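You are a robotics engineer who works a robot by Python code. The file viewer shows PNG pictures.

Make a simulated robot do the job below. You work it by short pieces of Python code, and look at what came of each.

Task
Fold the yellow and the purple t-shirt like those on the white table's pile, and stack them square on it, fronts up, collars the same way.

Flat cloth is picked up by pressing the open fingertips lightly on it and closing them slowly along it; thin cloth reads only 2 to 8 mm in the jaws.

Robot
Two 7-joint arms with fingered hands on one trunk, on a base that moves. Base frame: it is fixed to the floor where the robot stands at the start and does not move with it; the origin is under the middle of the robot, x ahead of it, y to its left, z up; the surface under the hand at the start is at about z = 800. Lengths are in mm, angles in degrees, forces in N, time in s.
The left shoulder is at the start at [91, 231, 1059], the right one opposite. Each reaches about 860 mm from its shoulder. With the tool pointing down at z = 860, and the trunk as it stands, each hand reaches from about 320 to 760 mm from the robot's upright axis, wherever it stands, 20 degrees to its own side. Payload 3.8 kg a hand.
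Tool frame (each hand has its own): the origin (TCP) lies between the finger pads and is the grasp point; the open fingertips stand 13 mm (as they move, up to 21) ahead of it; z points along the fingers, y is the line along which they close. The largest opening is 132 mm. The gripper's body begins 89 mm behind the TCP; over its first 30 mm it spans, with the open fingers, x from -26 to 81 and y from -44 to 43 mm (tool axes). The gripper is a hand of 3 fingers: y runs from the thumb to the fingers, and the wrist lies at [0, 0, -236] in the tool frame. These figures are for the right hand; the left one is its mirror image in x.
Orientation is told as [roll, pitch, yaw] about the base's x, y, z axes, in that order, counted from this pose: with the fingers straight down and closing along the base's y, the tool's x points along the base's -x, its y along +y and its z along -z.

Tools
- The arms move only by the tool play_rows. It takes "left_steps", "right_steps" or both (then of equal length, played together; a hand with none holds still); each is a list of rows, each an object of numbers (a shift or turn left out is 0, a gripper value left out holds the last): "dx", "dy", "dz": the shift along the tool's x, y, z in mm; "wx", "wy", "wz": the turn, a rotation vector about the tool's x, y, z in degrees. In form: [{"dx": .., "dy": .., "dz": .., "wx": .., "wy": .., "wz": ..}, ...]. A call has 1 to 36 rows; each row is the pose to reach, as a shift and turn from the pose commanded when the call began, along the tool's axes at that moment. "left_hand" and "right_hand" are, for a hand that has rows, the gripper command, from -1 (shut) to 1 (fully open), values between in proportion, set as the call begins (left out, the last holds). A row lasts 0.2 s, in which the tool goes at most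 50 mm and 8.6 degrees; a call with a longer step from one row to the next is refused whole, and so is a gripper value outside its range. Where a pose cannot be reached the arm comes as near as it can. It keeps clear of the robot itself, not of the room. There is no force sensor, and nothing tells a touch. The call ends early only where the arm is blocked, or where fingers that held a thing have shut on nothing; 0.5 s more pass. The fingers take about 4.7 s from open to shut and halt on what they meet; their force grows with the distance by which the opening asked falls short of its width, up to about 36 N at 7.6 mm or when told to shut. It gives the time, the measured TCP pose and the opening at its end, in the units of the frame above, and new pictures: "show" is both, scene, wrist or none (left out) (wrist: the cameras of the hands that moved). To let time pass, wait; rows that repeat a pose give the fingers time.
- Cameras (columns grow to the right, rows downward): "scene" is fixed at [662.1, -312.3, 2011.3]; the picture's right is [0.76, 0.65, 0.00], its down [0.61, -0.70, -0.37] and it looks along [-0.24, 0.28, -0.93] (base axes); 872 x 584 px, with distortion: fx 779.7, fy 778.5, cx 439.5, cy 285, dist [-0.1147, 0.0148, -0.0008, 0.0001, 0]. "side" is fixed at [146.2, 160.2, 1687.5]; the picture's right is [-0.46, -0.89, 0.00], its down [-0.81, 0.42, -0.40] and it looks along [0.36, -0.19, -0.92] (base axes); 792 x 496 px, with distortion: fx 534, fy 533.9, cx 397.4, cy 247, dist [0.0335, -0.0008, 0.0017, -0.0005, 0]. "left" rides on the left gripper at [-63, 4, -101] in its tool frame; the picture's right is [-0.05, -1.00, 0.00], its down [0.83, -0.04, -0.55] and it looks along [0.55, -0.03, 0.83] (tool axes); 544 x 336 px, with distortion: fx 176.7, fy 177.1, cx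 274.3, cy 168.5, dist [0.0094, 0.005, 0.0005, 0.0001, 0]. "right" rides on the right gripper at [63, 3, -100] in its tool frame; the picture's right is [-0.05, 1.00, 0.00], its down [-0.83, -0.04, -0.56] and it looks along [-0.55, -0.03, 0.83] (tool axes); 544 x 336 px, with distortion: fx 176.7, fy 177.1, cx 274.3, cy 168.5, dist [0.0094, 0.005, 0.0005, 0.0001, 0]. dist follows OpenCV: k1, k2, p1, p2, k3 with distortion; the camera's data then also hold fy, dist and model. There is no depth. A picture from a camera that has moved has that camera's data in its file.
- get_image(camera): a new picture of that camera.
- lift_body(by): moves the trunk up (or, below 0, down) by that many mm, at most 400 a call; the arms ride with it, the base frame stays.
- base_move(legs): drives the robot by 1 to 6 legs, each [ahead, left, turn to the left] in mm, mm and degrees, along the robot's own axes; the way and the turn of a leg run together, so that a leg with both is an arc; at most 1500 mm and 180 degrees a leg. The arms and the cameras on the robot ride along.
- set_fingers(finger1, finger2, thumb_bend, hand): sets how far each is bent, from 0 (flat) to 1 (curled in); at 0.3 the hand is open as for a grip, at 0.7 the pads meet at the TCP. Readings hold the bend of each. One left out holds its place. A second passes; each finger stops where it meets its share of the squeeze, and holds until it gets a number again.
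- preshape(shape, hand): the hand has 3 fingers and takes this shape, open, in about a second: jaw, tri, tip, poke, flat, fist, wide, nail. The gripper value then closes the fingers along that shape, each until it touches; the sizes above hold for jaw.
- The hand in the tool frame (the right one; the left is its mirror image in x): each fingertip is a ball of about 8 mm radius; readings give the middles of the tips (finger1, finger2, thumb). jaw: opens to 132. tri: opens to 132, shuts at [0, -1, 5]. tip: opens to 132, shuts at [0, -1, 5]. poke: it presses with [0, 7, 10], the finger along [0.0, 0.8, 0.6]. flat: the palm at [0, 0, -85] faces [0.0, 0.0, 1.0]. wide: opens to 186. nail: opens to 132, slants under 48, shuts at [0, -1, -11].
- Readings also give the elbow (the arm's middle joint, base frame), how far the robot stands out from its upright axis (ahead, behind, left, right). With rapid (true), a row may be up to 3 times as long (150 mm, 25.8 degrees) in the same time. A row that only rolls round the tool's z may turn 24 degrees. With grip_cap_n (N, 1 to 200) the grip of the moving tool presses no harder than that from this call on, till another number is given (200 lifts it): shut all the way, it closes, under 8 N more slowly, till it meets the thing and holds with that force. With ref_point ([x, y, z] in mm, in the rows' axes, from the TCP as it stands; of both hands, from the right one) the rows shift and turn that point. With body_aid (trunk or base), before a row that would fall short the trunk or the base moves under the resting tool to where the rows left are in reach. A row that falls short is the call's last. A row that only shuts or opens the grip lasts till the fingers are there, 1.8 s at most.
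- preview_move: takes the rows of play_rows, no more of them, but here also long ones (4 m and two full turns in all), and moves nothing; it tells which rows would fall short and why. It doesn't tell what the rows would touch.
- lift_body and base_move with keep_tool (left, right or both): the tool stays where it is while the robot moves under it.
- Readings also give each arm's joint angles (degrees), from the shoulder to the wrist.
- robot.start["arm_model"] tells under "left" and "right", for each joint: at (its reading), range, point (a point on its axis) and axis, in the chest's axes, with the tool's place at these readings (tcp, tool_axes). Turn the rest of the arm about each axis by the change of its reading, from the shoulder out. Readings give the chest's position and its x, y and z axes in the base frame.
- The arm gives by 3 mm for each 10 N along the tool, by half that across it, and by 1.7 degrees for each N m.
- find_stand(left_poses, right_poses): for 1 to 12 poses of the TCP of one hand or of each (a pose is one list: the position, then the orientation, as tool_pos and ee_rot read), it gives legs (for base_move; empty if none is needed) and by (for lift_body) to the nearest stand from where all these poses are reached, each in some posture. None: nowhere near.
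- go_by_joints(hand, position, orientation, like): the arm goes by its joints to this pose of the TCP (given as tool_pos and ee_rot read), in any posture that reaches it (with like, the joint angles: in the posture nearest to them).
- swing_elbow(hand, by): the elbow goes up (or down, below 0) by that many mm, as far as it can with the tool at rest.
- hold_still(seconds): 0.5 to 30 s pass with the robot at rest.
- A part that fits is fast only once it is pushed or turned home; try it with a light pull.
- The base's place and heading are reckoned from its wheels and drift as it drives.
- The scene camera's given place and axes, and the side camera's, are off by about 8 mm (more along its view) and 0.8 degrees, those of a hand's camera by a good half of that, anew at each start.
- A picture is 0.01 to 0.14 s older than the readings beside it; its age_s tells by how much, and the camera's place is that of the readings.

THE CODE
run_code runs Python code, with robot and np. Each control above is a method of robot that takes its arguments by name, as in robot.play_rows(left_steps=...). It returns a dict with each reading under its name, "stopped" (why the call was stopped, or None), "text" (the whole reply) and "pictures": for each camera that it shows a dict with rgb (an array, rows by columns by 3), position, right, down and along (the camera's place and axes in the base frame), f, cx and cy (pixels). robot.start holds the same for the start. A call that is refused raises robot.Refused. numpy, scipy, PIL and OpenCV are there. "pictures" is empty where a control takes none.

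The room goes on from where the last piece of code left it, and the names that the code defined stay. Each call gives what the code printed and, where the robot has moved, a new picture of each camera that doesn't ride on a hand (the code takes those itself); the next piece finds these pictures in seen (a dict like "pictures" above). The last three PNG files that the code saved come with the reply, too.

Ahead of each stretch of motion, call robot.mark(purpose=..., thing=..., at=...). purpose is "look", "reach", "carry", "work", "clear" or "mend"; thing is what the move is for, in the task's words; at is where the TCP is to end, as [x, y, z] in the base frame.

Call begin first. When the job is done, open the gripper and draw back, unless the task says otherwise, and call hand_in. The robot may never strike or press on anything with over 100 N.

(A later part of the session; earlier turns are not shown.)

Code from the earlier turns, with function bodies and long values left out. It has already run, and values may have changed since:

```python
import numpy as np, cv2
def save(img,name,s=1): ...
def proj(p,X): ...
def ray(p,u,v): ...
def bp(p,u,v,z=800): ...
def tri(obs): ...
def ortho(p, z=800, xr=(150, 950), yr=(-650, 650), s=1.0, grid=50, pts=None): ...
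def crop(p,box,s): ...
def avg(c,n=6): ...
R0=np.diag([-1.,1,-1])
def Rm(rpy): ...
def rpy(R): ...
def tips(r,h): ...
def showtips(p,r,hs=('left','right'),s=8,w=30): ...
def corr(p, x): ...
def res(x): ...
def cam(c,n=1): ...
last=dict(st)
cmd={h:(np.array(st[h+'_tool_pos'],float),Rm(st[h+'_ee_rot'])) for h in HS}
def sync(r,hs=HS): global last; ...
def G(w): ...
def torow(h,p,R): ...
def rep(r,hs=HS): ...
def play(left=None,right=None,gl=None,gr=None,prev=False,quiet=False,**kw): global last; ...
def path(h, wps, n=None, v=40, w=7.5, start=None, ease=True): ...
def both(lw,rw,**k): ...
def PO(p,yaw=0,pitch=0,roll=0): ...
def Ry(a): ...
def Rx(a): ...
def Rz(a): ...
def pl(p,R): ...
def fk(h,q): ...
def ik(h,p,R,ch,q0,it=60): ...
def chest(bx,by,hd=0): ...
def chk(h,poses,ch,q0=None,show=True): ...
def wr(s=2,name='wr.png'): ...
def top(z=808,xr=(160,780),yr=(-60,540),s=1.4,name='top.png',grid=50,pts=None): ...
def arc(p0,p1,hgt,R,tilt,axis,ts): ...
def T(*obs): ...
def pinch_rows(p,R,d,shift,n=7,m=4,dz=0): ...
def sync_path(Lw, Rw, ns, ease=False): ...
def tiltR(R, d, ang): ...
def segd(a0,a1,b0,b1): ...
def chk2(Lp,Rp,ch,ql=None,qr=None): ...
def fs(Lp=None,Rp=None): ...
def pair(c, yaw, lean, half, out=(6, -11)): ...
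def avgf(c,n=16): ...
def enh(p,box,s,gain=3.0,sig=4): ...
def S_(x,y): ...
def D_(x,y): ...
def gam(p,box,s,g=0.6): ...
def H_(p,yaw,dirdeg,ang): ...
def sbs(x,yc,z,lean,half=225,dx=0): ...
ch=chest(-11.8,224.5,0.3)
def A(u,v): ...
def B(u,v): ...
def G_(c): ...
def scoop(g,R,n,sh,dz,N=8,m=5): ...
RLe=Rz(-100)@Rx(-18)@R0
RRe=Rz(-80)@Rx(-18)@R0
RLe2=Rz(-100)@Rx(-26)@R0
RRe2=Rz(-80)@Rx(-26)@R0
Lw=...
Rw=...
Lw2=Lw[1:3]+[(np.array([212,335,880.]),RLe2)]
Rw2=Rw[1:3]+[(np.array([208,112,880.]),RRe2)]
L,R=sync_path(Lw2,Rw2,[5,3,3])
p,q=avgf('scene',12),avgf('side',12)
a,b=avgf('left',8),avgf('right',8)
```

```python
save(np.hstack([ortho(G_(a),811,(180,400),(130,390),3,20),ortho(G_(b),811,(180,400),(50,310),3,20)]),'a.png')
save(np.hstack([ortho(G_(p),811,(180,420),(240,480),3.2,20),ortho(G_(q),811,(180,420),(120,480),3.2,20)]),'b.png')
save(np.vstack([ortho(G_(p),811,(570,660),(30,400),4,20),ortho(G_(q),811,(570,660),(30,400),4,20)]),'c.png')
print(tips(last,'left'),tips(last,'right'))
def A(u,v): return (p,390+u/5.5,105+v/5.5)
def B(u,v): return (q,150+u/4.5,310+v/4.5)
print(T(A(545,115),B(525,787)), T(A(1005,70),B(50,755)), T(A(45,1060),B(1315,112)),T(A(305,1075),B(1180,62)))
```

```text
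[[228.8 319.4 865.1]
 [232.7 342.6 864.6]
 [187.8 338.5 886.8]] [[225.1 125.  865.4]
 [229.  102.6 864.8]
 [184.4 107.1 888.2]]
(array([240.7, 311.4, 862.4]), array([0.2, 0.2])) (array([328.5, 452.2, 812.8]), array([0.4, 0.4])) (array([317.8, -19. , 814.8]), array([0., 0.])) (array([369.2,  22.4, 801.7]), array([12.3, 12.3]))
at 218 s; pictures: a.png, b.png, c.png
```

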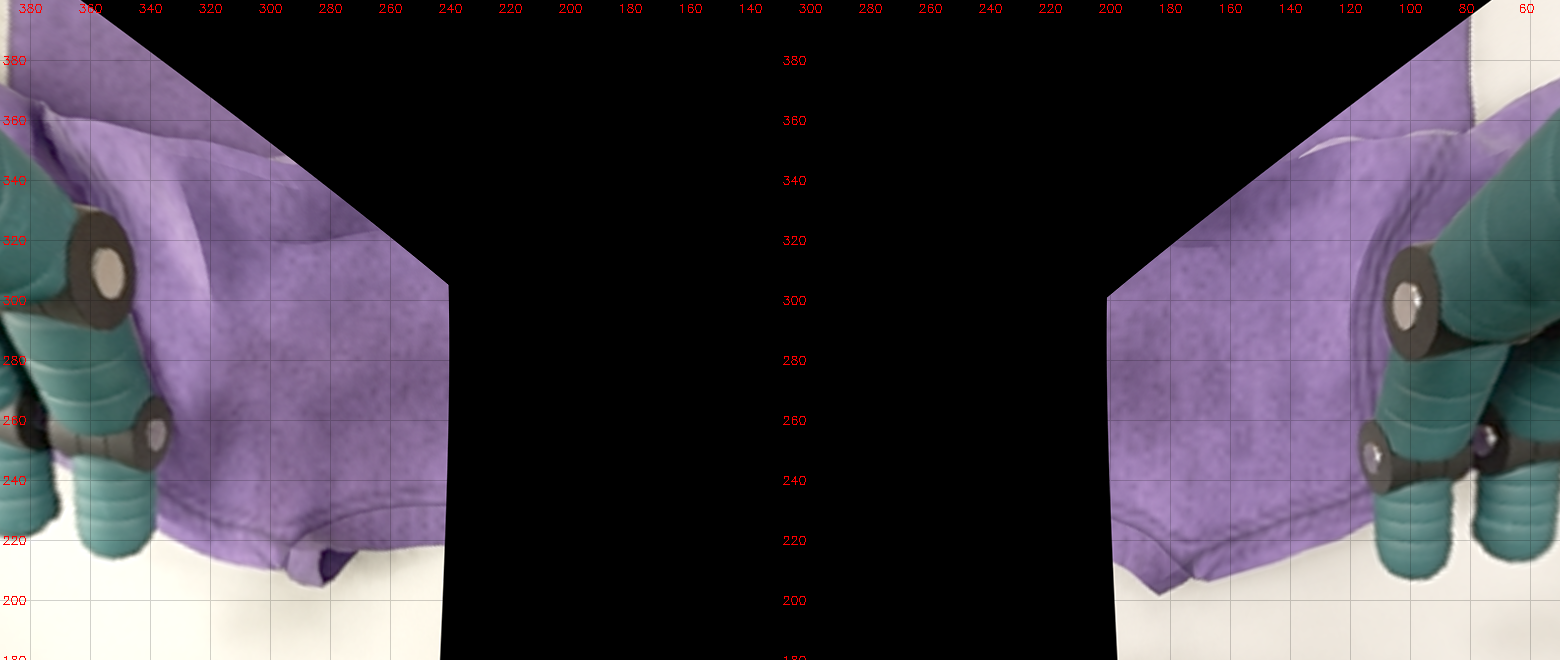

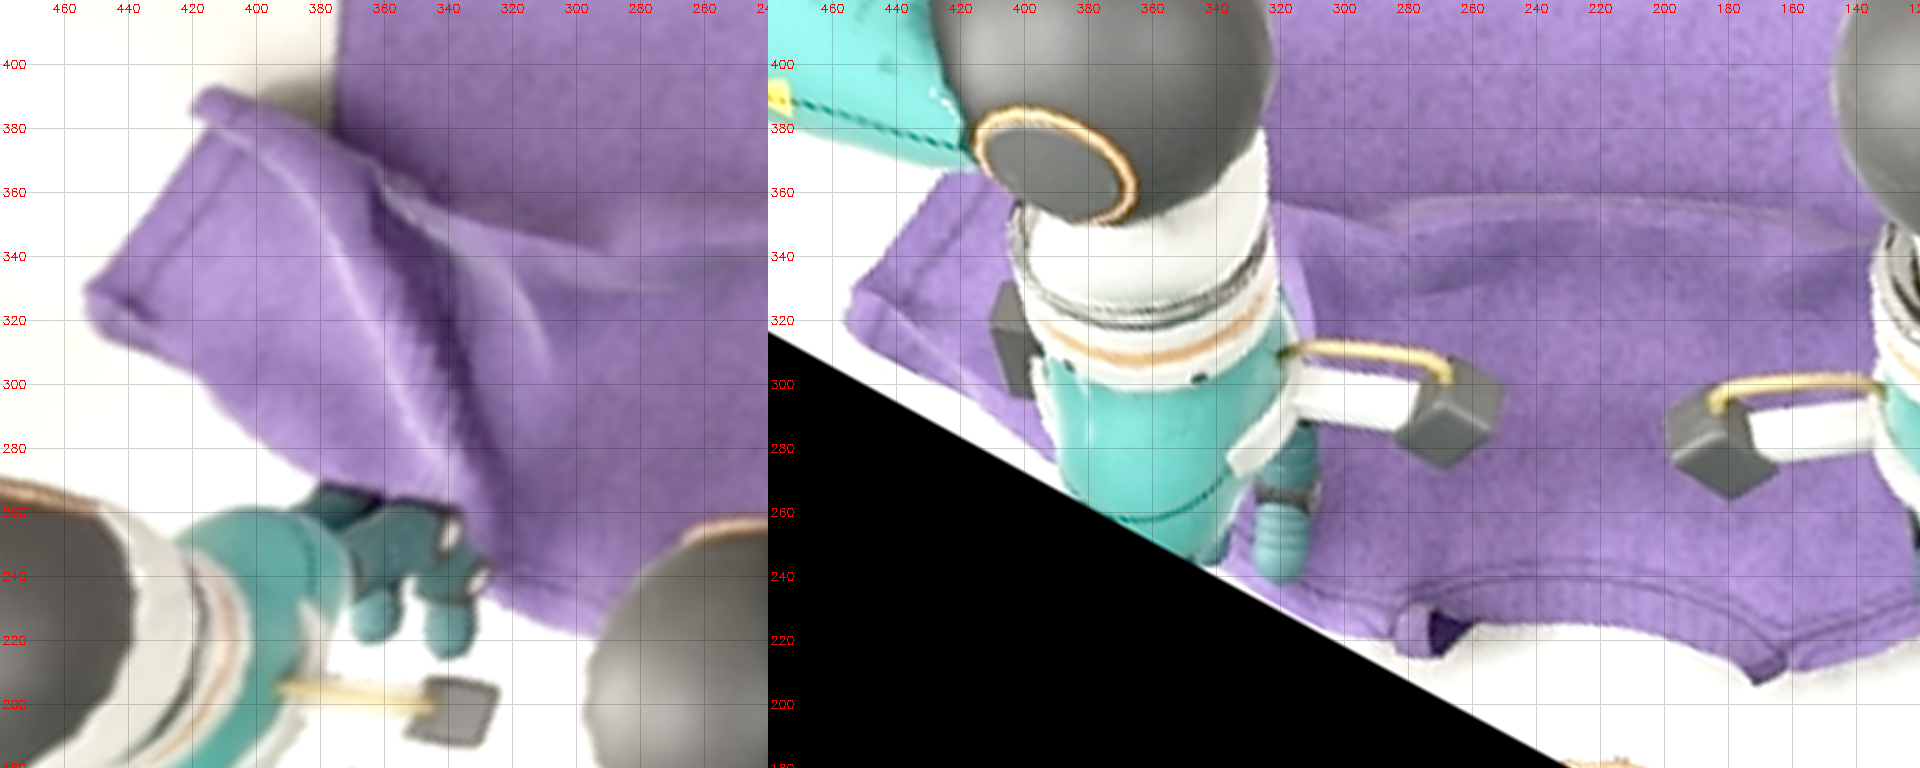

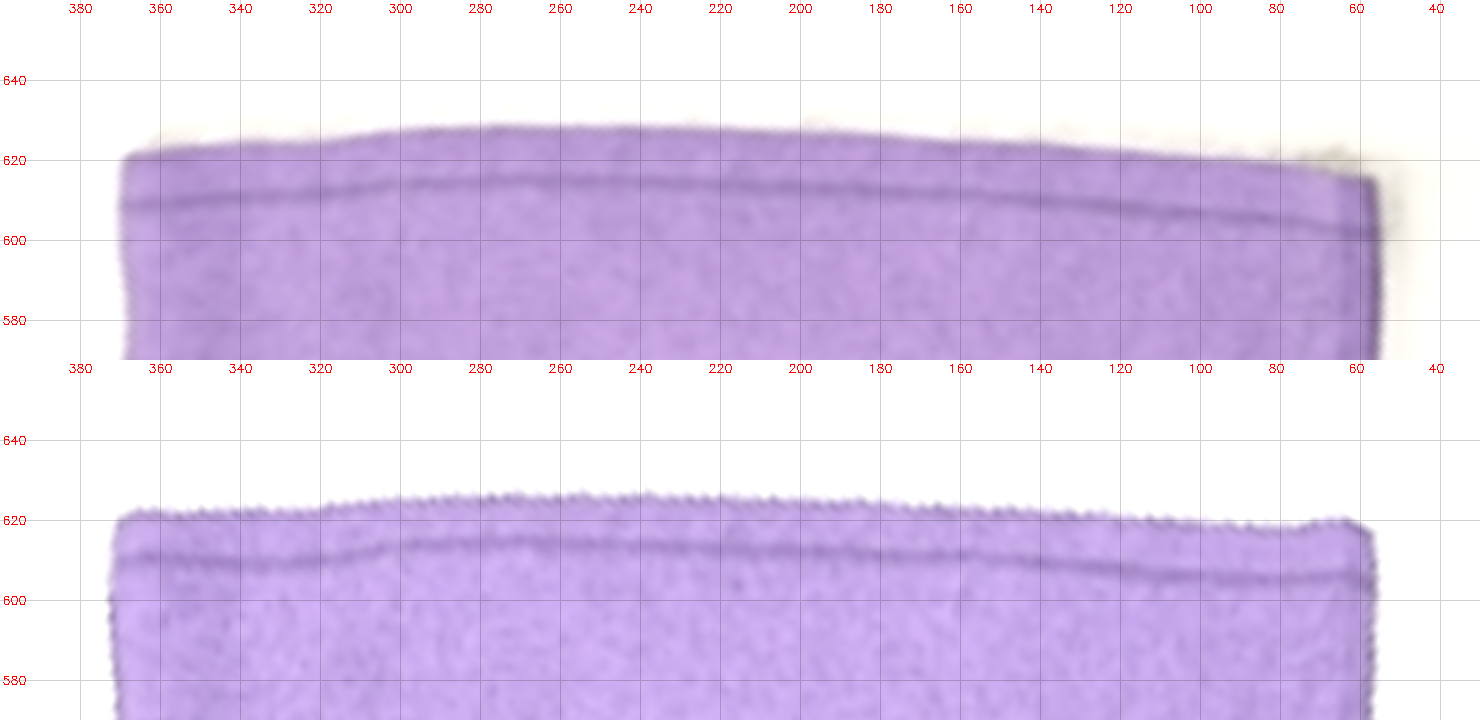

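```python
def P(x,y,z,yaw,rx=0,ry=0): return (np.array([x,y,z],float),Rz(yaw)@Rx(rx)@Ry(ry)@R0)
print('A left=cuff right=hem')
Lc=[P(345,440,817,-38),P(345,455,830,-38),P(345,318,945,0),P(345,194,835,38,15)]
Rh=[P(595,372,819,0,0,-15),P(595,372,825,0,0,-15),P(595,312,880,0,0,-10),P(595,255,830,0,15,-5)]
chk2(Lc,Rh,ch)
print('B right=cuff left=hem')
Lh=[P(595,372,819,0),P(595,372,825,0),P(595,312,880,0),P(595,255,830,0,15)]
chk2(Lh,Lc,ch)
Lh=[P(595,372,819,0,0,10),P(595,372,825,0,0,10),P(595,312,880,0,0,10),P(595,255,830,0,15,10)]
Lc2=[P(345,440,817,-38,0,-10),P(345,455,830,-38,0,-10),P(345,318,945,0,0,-10),P(345,194,835,38,15,-10)]
chk2(Lh,Lc2,ch)
print('stroke')
chk2([P(345,440,860,-38)]*2,[P(218,233,821.5,-90,-12),P(190,233,821.5,-90,-12)],ch)
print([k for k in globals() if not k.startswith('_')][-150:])
```

```text
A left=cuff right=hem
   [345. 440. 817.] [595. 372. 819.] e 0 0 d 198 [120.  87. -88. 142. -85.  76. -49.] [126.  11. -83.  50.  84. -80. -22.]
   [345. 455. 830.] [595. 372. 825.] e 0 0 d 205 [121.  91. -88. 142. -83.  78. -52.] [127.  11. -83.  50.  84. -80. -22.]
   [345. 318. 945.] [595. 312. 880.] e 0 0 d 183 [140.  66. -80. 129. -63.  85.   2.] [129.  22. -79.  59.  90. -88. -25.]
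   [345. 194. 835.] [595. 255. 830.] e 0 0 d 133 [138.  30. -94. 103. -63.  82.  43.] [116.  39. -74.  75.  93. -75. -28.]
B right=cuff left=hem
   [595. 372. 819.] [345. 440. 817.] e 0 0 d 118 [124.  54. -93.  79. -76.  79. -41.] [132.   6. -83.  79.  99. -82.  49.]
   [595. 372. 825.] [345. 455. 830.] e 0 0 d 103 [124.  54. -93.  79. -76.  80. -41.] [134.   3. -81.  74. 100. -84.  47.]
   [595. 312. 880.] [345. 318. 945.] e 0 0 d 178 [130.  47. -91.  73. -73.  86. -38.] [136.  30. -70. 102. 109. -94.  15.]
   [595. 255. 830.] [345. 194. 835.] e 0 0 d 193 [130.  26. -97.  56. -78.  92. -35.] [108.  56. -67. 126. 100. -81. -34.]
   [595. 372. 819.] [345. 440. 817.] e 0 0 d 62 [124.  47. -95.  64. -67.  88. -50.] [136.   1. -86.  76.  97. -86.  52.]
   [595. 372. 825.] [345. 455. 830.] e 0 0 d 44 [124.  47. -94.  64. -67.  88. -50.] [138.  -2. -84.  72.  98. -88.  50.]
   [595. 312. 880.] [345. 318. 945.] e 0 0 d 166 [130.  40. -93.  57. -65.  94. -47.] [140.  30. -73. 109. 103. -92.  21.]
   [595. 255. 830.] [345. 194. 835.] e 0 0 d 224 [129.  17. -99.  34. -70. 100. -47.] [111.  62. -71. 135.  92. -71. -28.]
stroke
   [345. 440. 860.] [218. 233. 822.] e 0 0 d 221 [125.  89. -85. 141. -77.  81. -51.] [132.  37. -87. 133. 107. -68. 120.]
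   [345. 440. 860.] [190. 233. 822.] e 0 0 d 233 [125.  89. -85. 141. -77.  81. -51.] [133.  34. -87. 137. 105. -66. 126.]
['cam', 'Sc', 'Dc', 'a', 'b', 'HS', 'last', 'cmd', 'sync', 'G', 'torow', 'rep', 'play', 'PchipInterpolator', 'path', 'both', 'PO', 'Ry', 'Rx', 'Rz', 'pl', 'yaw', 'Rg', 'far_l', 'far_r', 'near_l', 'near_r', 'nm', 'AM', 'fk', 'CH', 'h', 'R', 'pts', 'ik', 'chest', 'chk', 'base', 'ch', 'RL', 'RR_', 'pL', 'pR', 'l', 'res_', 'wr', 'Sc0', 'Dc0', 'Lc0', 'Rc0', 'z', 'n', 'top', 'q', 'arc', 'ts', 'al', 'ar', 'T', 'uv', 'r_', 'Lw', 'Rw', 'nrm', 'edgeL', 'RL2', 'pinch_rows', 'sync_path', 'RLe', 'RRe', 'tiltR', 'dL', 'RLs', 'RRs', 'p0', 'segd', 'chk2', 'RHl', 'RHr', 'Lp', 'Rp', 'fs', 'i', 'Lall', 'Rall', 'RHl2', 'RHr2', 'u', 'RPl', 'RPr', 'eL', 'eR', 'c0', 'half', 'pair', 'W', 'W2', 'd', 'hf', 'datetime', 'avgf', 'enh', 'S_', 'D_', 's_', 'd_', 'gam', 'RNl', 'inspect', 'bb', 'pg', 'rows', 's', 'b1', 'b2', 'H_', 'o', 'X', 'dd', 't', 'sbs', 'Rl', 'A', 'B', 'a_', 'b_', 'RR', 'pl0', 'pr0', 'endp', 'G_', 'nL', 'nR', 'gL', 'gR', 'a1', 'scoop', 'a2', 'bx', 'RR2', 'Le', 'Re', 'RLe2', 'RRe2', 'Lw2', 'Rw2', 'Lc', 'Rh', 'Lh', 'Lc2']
at 218 s; pictures: none, as the robot has not moved
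```

```python
Lw=[P(290,400,885,-68,-12),P(345,440,862,-38)]
Rw=[P(215,205,865,-88,-16),P(219,233,835,-90,-12)]
L,R=sync_path(Lw,Rw,[5,5])
R2=[P(219,233,826,-90,-12),P(218,233,821.5,-90,-12),P(213,233,821.5,-90,-12),P(205,233,821.5,-90,-12),P(197,233,821.5,-90,-12),P(192,233,821.5,-90,-12)]
L2=[L[-1]]*len(R2)
r=play(left=L+L2,right=R+R2,prev=True)
if 'every row' in r['text']:
    robot.mark(purpose='work',thing='purple t-shirt, smooth the back',at=[192,233,822])
    r=play(left=L+L2,right=R+R2)
    p,q=top(z=812,xr=(160,720),yr=(-60,500),s=1.4)
    a,b=wr()
```

```text
right hand would fall short: row 6, 7, 8, 9, 10, 11, 12, 13, 14, 15, 16 (row 6: the arm would meet the robot's body; short by 11.0 mm and 1.0 degrees; the last pose is in reach with the trunk moved by 100.0 mm; with body_aid the robot looks for a place from which the rows are in reach)
left fingertips at the last pose, as now bent (base frame): [[369.0, 451.0, 857.0], [350.0, 466.0, 857.0], [329.0, 420.0, 858.0]]
right fingertips at the last pose, as now bent (base frame): [[215.0, 244.0, 811.0], [215.0, 220.0, 811.0], [167.0, 232.0, 823.0]]
at 218 s; pictures: scene, side
```

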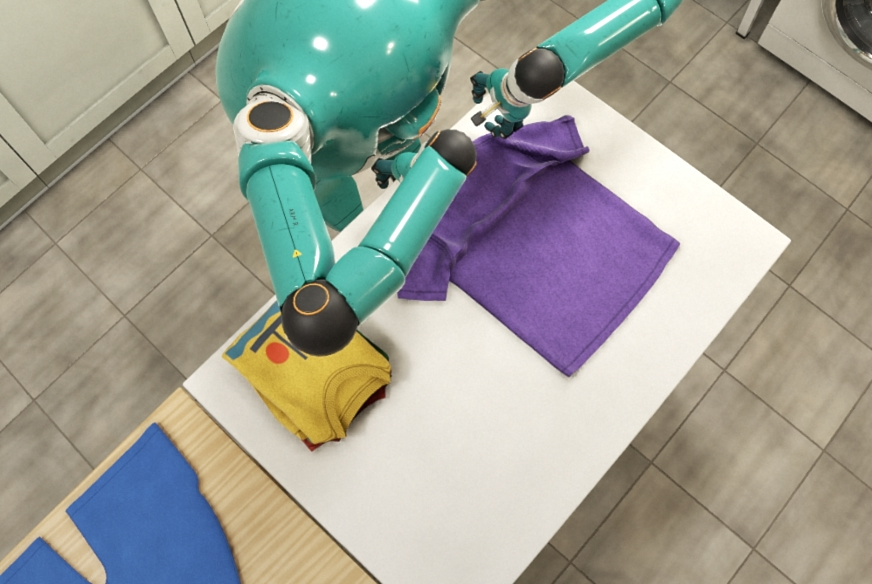

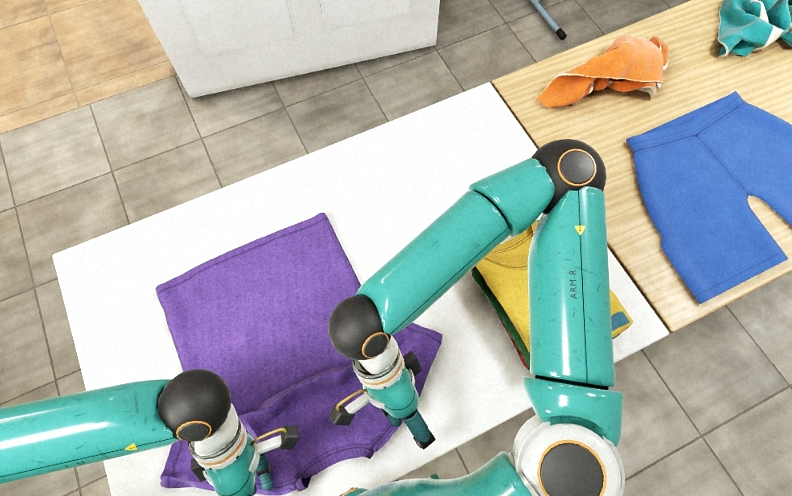

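```python
for ln in (-28,-35):
    y_=24.2;z_=5.0
    ox=y_*np.cos(np.radians(-ln))-z_*np.sin(np.radians(-ln)); oz=y_*np.sin(np.radians(-ln))+z_*np.cos(np.radians(-ln))
    zt=811.5+oz; x0=241-ox
    Rw=[P(x0+4,200,868,-88,ln),P(x0+1,233,zt+13,-90,ln)]
    L,R=sync_path(Lw,Rw,[5,5])
    R2=[P(x0+1,233,zt+4.5,-90,ln),P(x0,233,zt,-90,ln)]+[P(x0-d_,233,zt,-90,ln) for d_ in (5,13,21,26)]
    L2=[L[-1]]*len(R2)
    print(ln,x0,zt); r=play(left=L+L2,right=R+R2,prev=True)
    if 'every row' in r['text']: break
```

```text
-28 221.98002606674342 827.2759497837131
right hand would fall short: row 15, 16 (row 15: the arm would meet the robot's body; short by 11.0 mm and 0.0 degrees; the last pose is in reach with the trunk moved by 50.0 mm; with body_aid the robot looks for a place from which the rows are in reach)
left fingertips at the last pose, as now bent (base frame): [[369.0, 451.0, 857.0], [350.0, 466.0, 857.0], [329.0, 420.0, 858.0]]
right fingertips at the last pose, as now bent (base frame): [[215.0, 244.0, 811.0], [215.0, 220.0, 811.0], [172.0, 232.0, 835.0]]
-35 224.04440270996162 829.4763099811403
right hand would fall short: row 16 (row 16: the arm would meet the robot's body; short by 6.0 mm and 0.0 degrees; the last pose is in reach with the trunk moved by 50.0 mm; with body_aid the robot looks for a place from which the rows are in reach)
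left fingertips at the last pose, as now bent (base frame): [[369.0, 451.0, 857.0], [350.0, 466.0, 857.0], [329.0, 420.0, 858.0]]
right fingertips at the last pose, as now bent (base frame): [[215.0, 244.0, 811.0], [215.0, 220.0, 811.0], [175.0, 232.0, 840.0]]
at 218 s; pictures: scene, side
```

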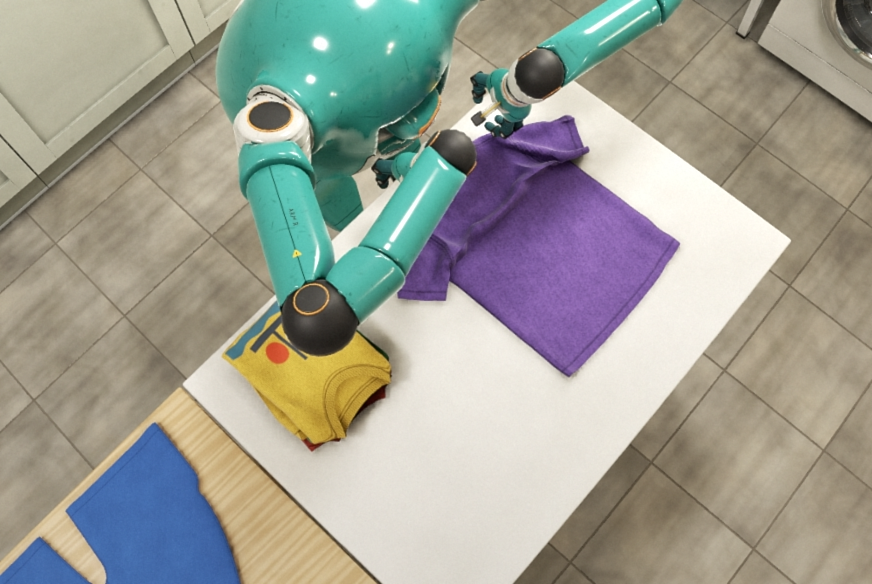

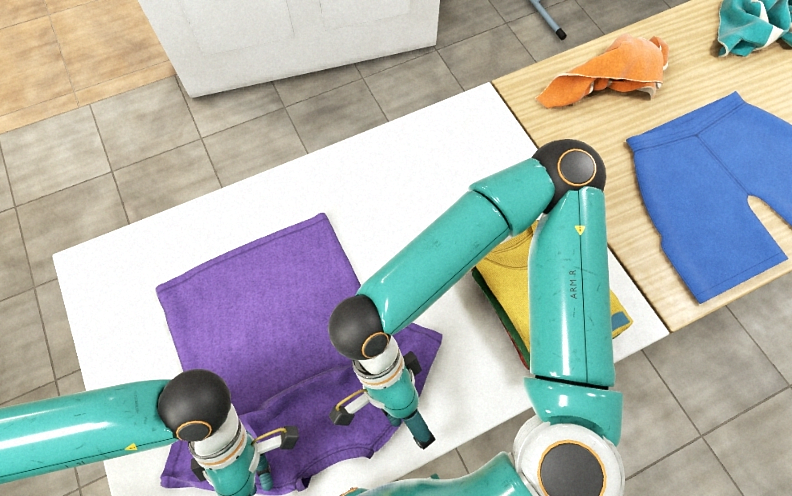

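```python
robot.mark(purpose='reach',thing='purple t-shirt, collar (step back for room)',at=[166,111,880])
r=robot.base_move(legs=[[-42,0,0]]); sync(r); print(r['robot x, y, heading'],r['stopped'],r['left_tool_pos'],r['right_tool_pos'])
bxy=r['robot x, y, heading']; ch=chest(*bxy)
a,b=avgf('left',6),avgf('right',6)
save(np.hstack([ortho(G_(a),811,(180,400),(130,390),3,20),ortho(G_(b),811,(180,400),(50,310),3,20)]),'a.png')
```

```text
[-59.5, 228.6, -0.1] None [169.8, 334.2, 879.7] [165.7, 110.7, 879.9]
at 219 s; pictures: scene, side, a.png
```

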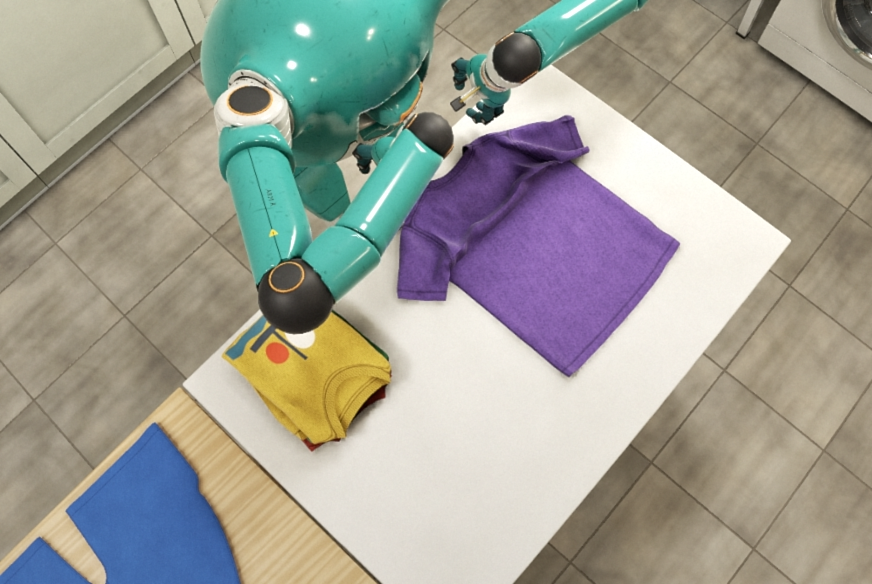

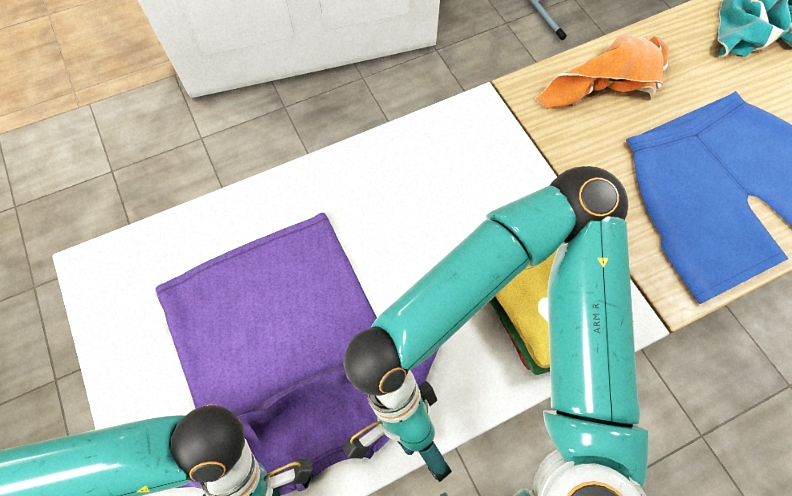

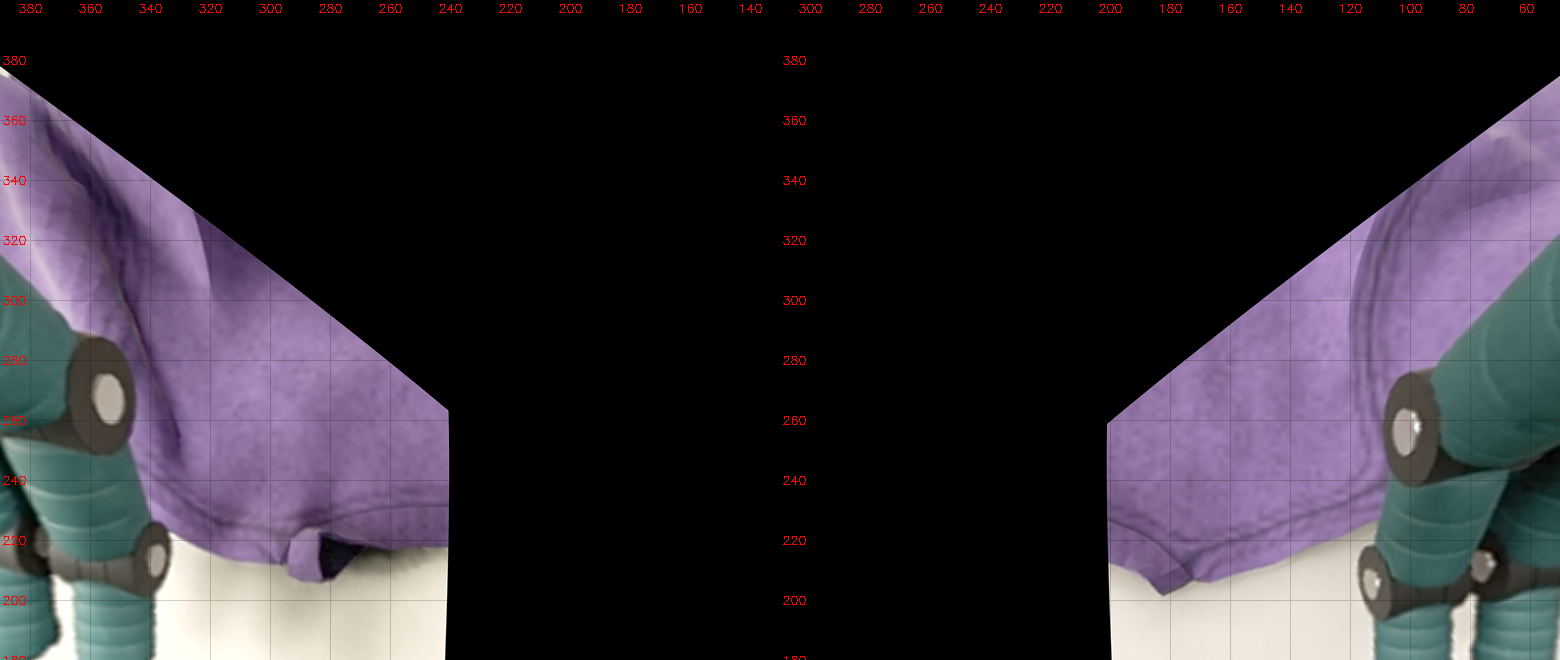

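```python
ln=-18
y_=24.2;z_=5.0
ox=y_*np.cos(np.radians(-ln))-z_*np.sin(np.radians(-ln)); oz=y_*np.sin(np.radians(-ln))+z_*np.cos(np.radians(-ln))
zt=811.8+oz; x0=241-ox
Lw=[P(275,395,888,-68,-14),P(345,440,865,-38)]
Rw=[P(x0-8,200,868,-88,ln),P(x0+1,233,zt+13,-90,ln)]
L,R=sync_path(Lw,Rw,[5,5])
R2=[P(x0+1,233,zt+4.5,-90,ln),P(x0,233,zt,-90,ln)]+[P(x0-d_,233,zt,-90,ln) for d_ in (5,13,21,26)]
L2=[L[-1]]*len(R2)
r=play(left=L+L2,right=R+R2,prev=True)
if 'every row' in r['text']:
    robot.mark(purpose='work',thing='purple t-shirt, smooth the back',at=[194,233,824])
    r=play(left=L+L2,right=R+R2)
    p,q=top(z=812,xr=(160,720),yr=(-60,500),s=1.4)
    a,b=wr()
```

```text
every row is in reach
left fingertips at the last pose, as now bent (base frame): [[369.0, 451.0, 860.0], [350.0, 466.0, 860.0], [329.0, 420.0, 861.0]]
right fingertips at the last pose, as now bent (base frame): [[214.0, 245.0, 812.0], [214.0, 221.0, 812.0], [168.0, 233.0, 828.0]]
t 222.9 stopped None
  left [344.6, 439.8, 865.4] [0.2, 0.1, -38.3] w 32.8 err [-0.4 -0.2  0.4] tips [[-11.8, 23.9, 5.0], [11.7, 23.9, 5.5], [-0.1, -24.9, 4.7]] q [123.2, 85.3, -83.3, 131.0, -77.0, 83.0, -56.4]
  right [192.7, 232.9, 824.1] [-17.8, 0.0, -89.9] w 33.3 err [-0.8 -0.1  0.1] tips [[11.0, 24.1, 4.8], [-11.8, 24.3, 5.3], [0.3, -24.7, 3.1]] q [127.1, 40.4, -85.7, 127.1, 112.3, -71.1, 108.5]
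at 223 s; pictures: scene, side, top.png, wr.png
```

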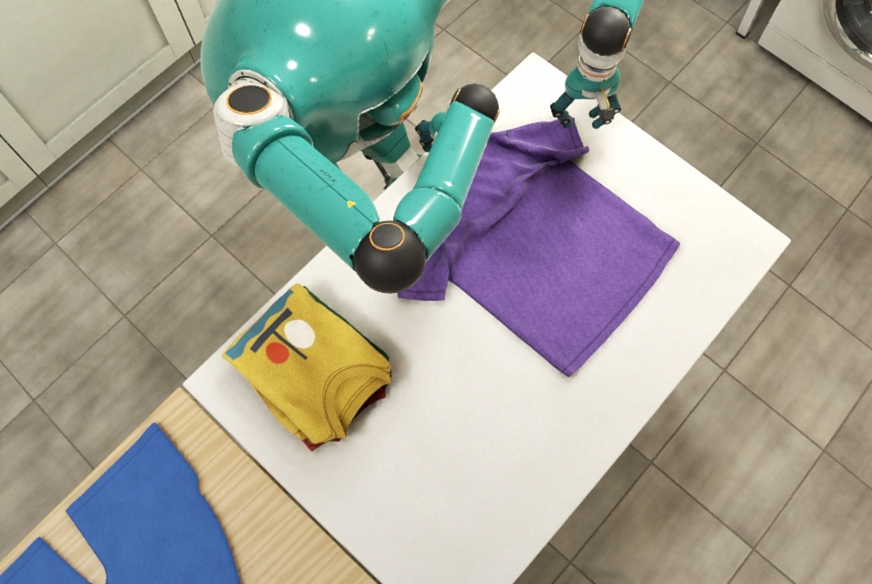

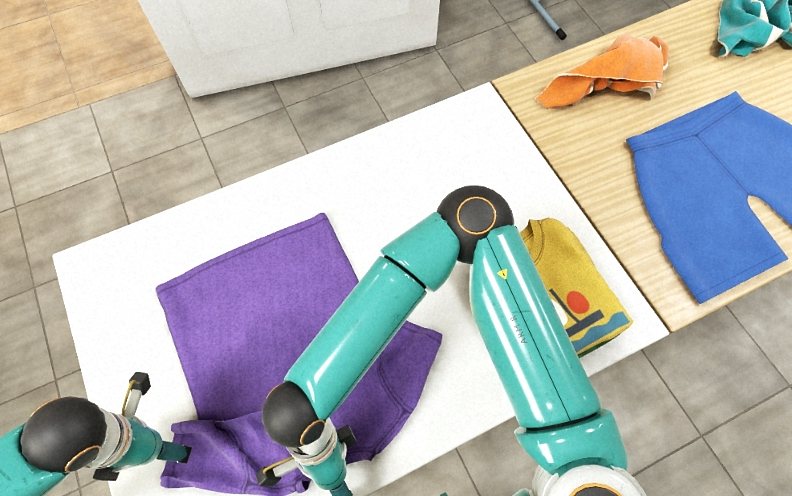

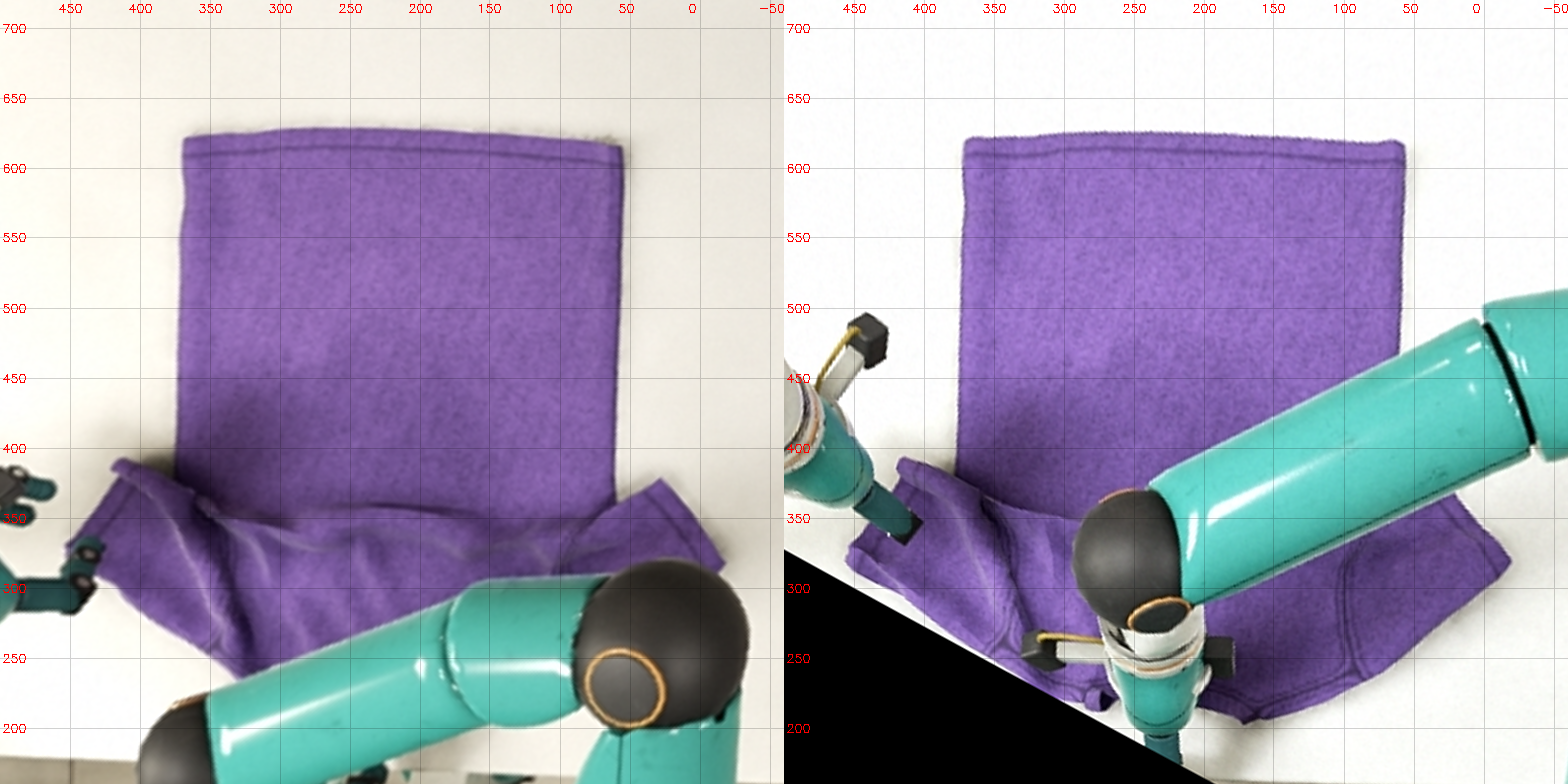

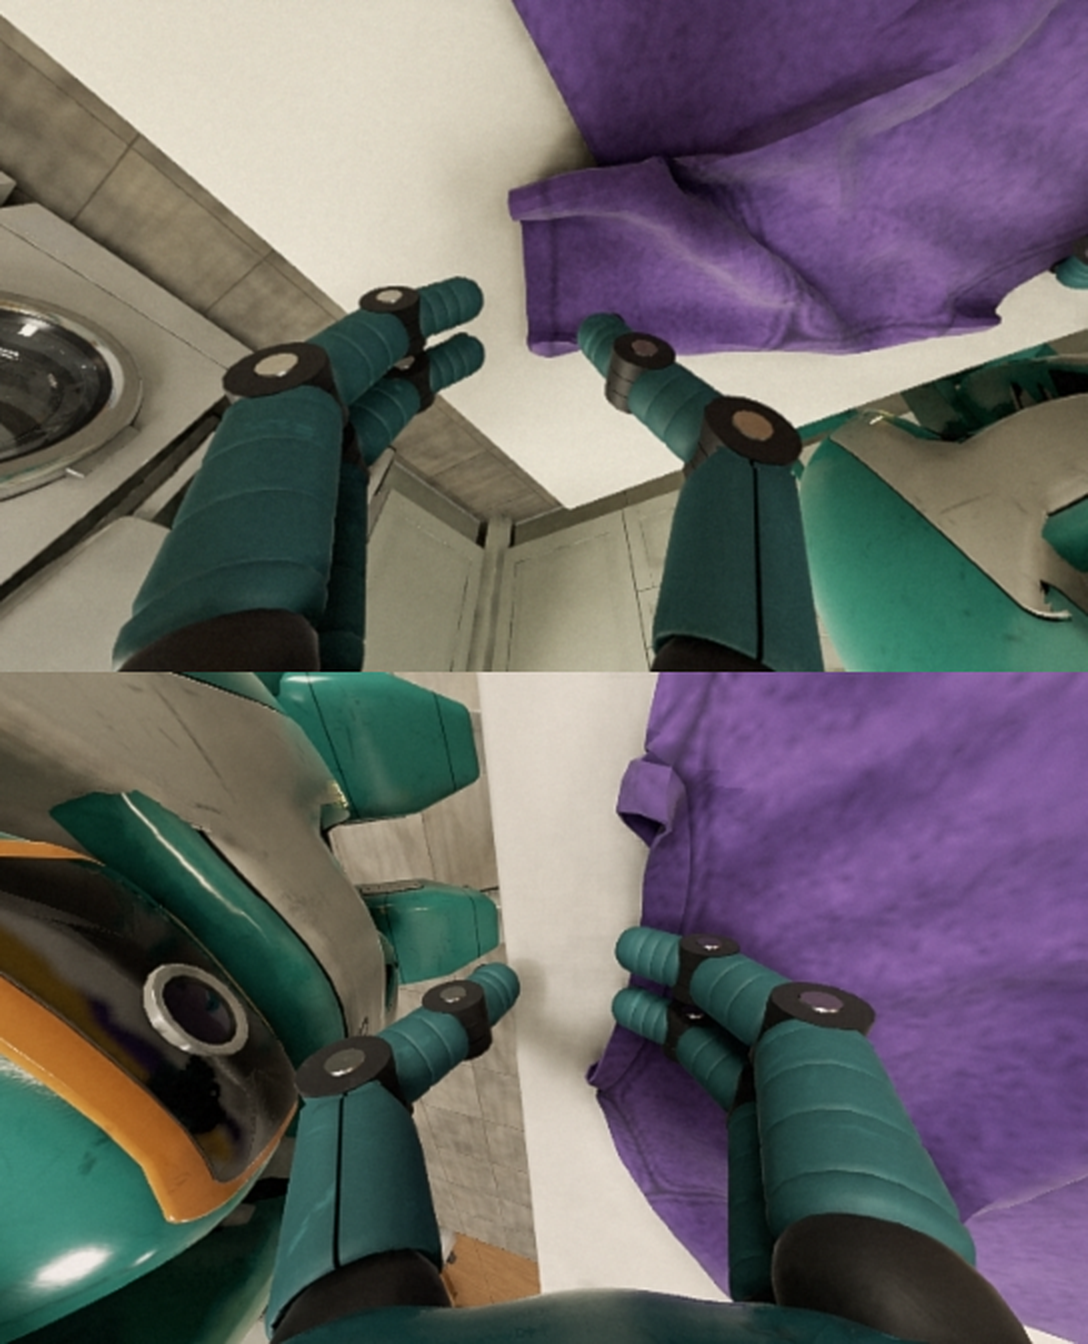

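```python
a=avgf('left',8); p=avgf('scene',8)
save(np.hstack([ortho(G_(a),811,(220,420),(300,490),4,10),ortho(G_(p),811,(227,427),(288,478),4,10)]),'a.png')
save(gam(a,(230,0,544,200),4.5),'b.png')
```

```text
at 223 s; pictures: a.png, b.png
```

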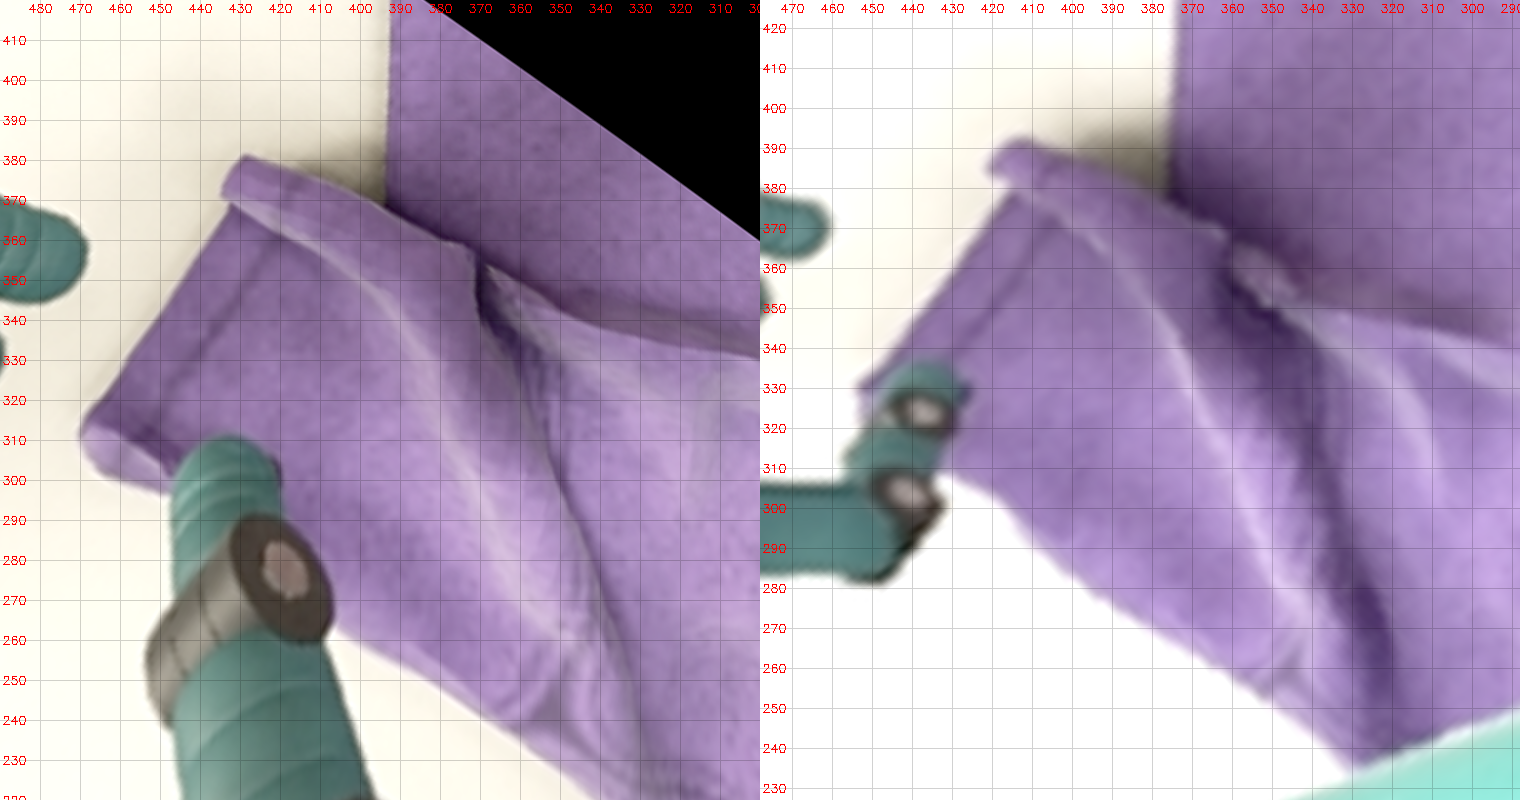

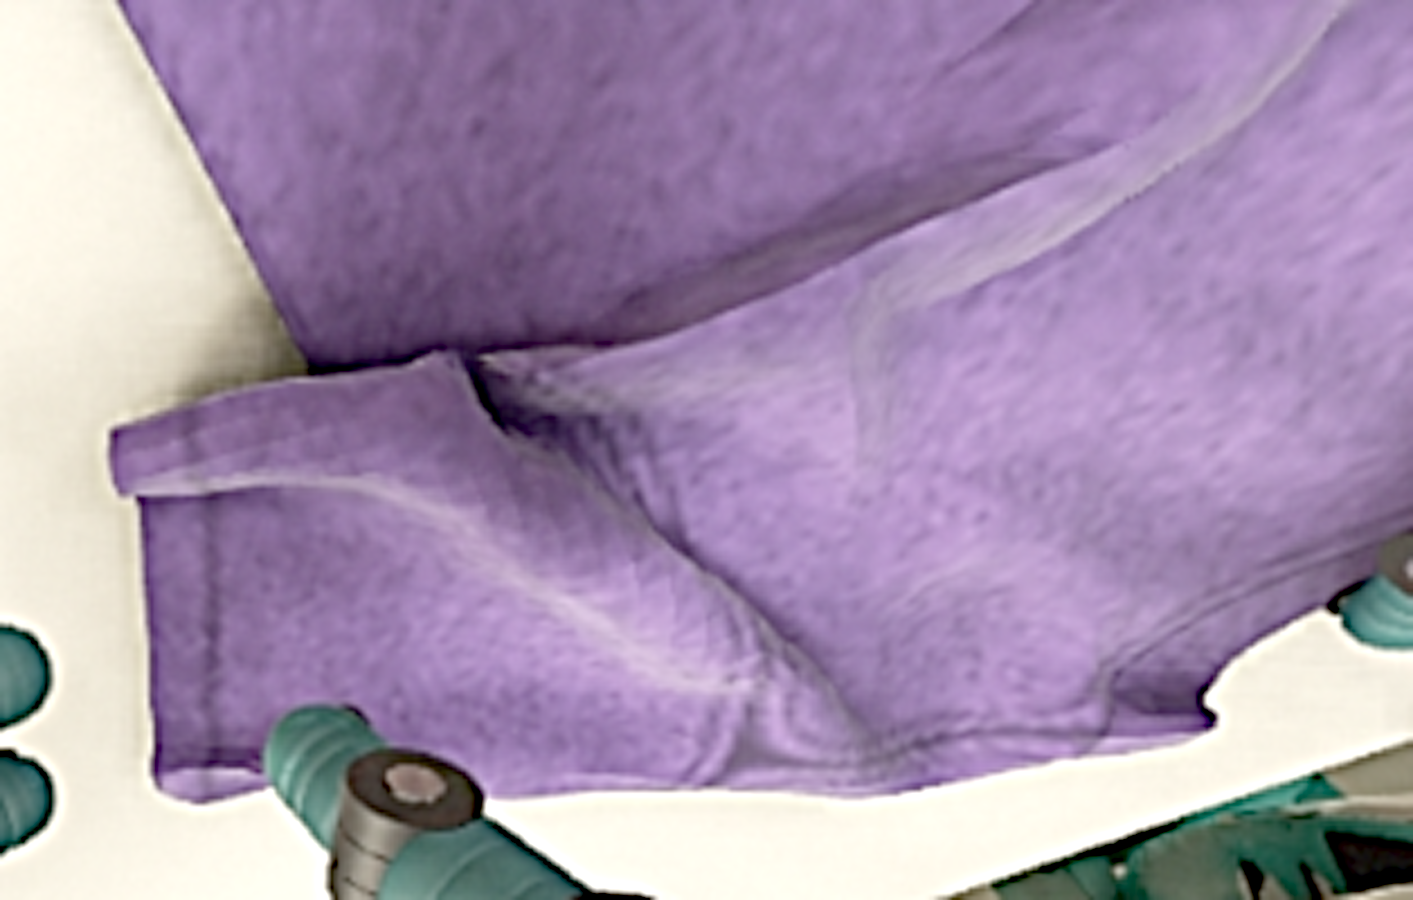

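```python
n_=np.array([0.56,0.83,0]); RLc=Rz(-34)@R0
g=np.array([344,448.5,816.5])-13*n_
robot.mark(purpose='reach',thing='purple t-shirt, left cuff',at=list(g.round()))
r=play(left=path('left',[(g,RLc)],v=16),gl=29)
a1=cam('left')
r=play(left=pinch_rows(g,RLc,-n_,10,n=7,m=4),gl=0)
a2=cam('left')
g2=cmd['left'][0]
robot.mark(purpose='work',thing='purple t-shirt, pull the left sleeve straight',at=[326,462,830])
r=play(left=path('left',[(g2+[0,10,9],RLc),(np.array([326,462,830.]),Rz(-30)@R0)],v=12))
a3=cam('left')
save(np.hstack([gam(x,(170,60,380,230),2.5) for x in (a1,a2,a3)]),'a.png')
p,q=top(z=812,xr=(160,720),yr=(-60,500),s=1.4)
a,b=wr()
```

```text
t 224.0 stopped None
  left [336.5, 437.2, 817.6] [0.0, -0.1, -34.2] w 28.7 err [-0.2 -0.5  1.1] tips [[-11.9, 22.0, 4.9], [12.4, 22.5, 4.8], [0.0, -23.3, 4.0]] q [117.1, 83.9, -85.6, 133.6, -84.6, 78.0, -49.2]
t 225.9 stopped None
  left [330.5, 429.4, 818.3] [0.0, 0.0, -34.1] w 0.0 err [-0.6 -0.   1.8] tips [[-12.5, 2.7, 6.7], [12.4, 2.5, 4.6], [-0.3, -7.9, 5.1]] q [117.4, 82.7, -85.3, 134.5, -84.5, 78.3, -46.9]
t 227.2 stopped None
  left [325.2, 462.0, 830.3] [0.0, 0.0, -30.0] w 0.0 err [-0.8  0.   0.3] tips [[-12.5, 2.7, 6.7], [12.4, 2.5, 4.6], [0.7, -6.9, 3.6]] q [119.0, 90.1, -86.6, 135.9, -82.3, 78.3, -48.9]
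at 227 s; pictures: scene, side, a.png, top.png, wr.png
```

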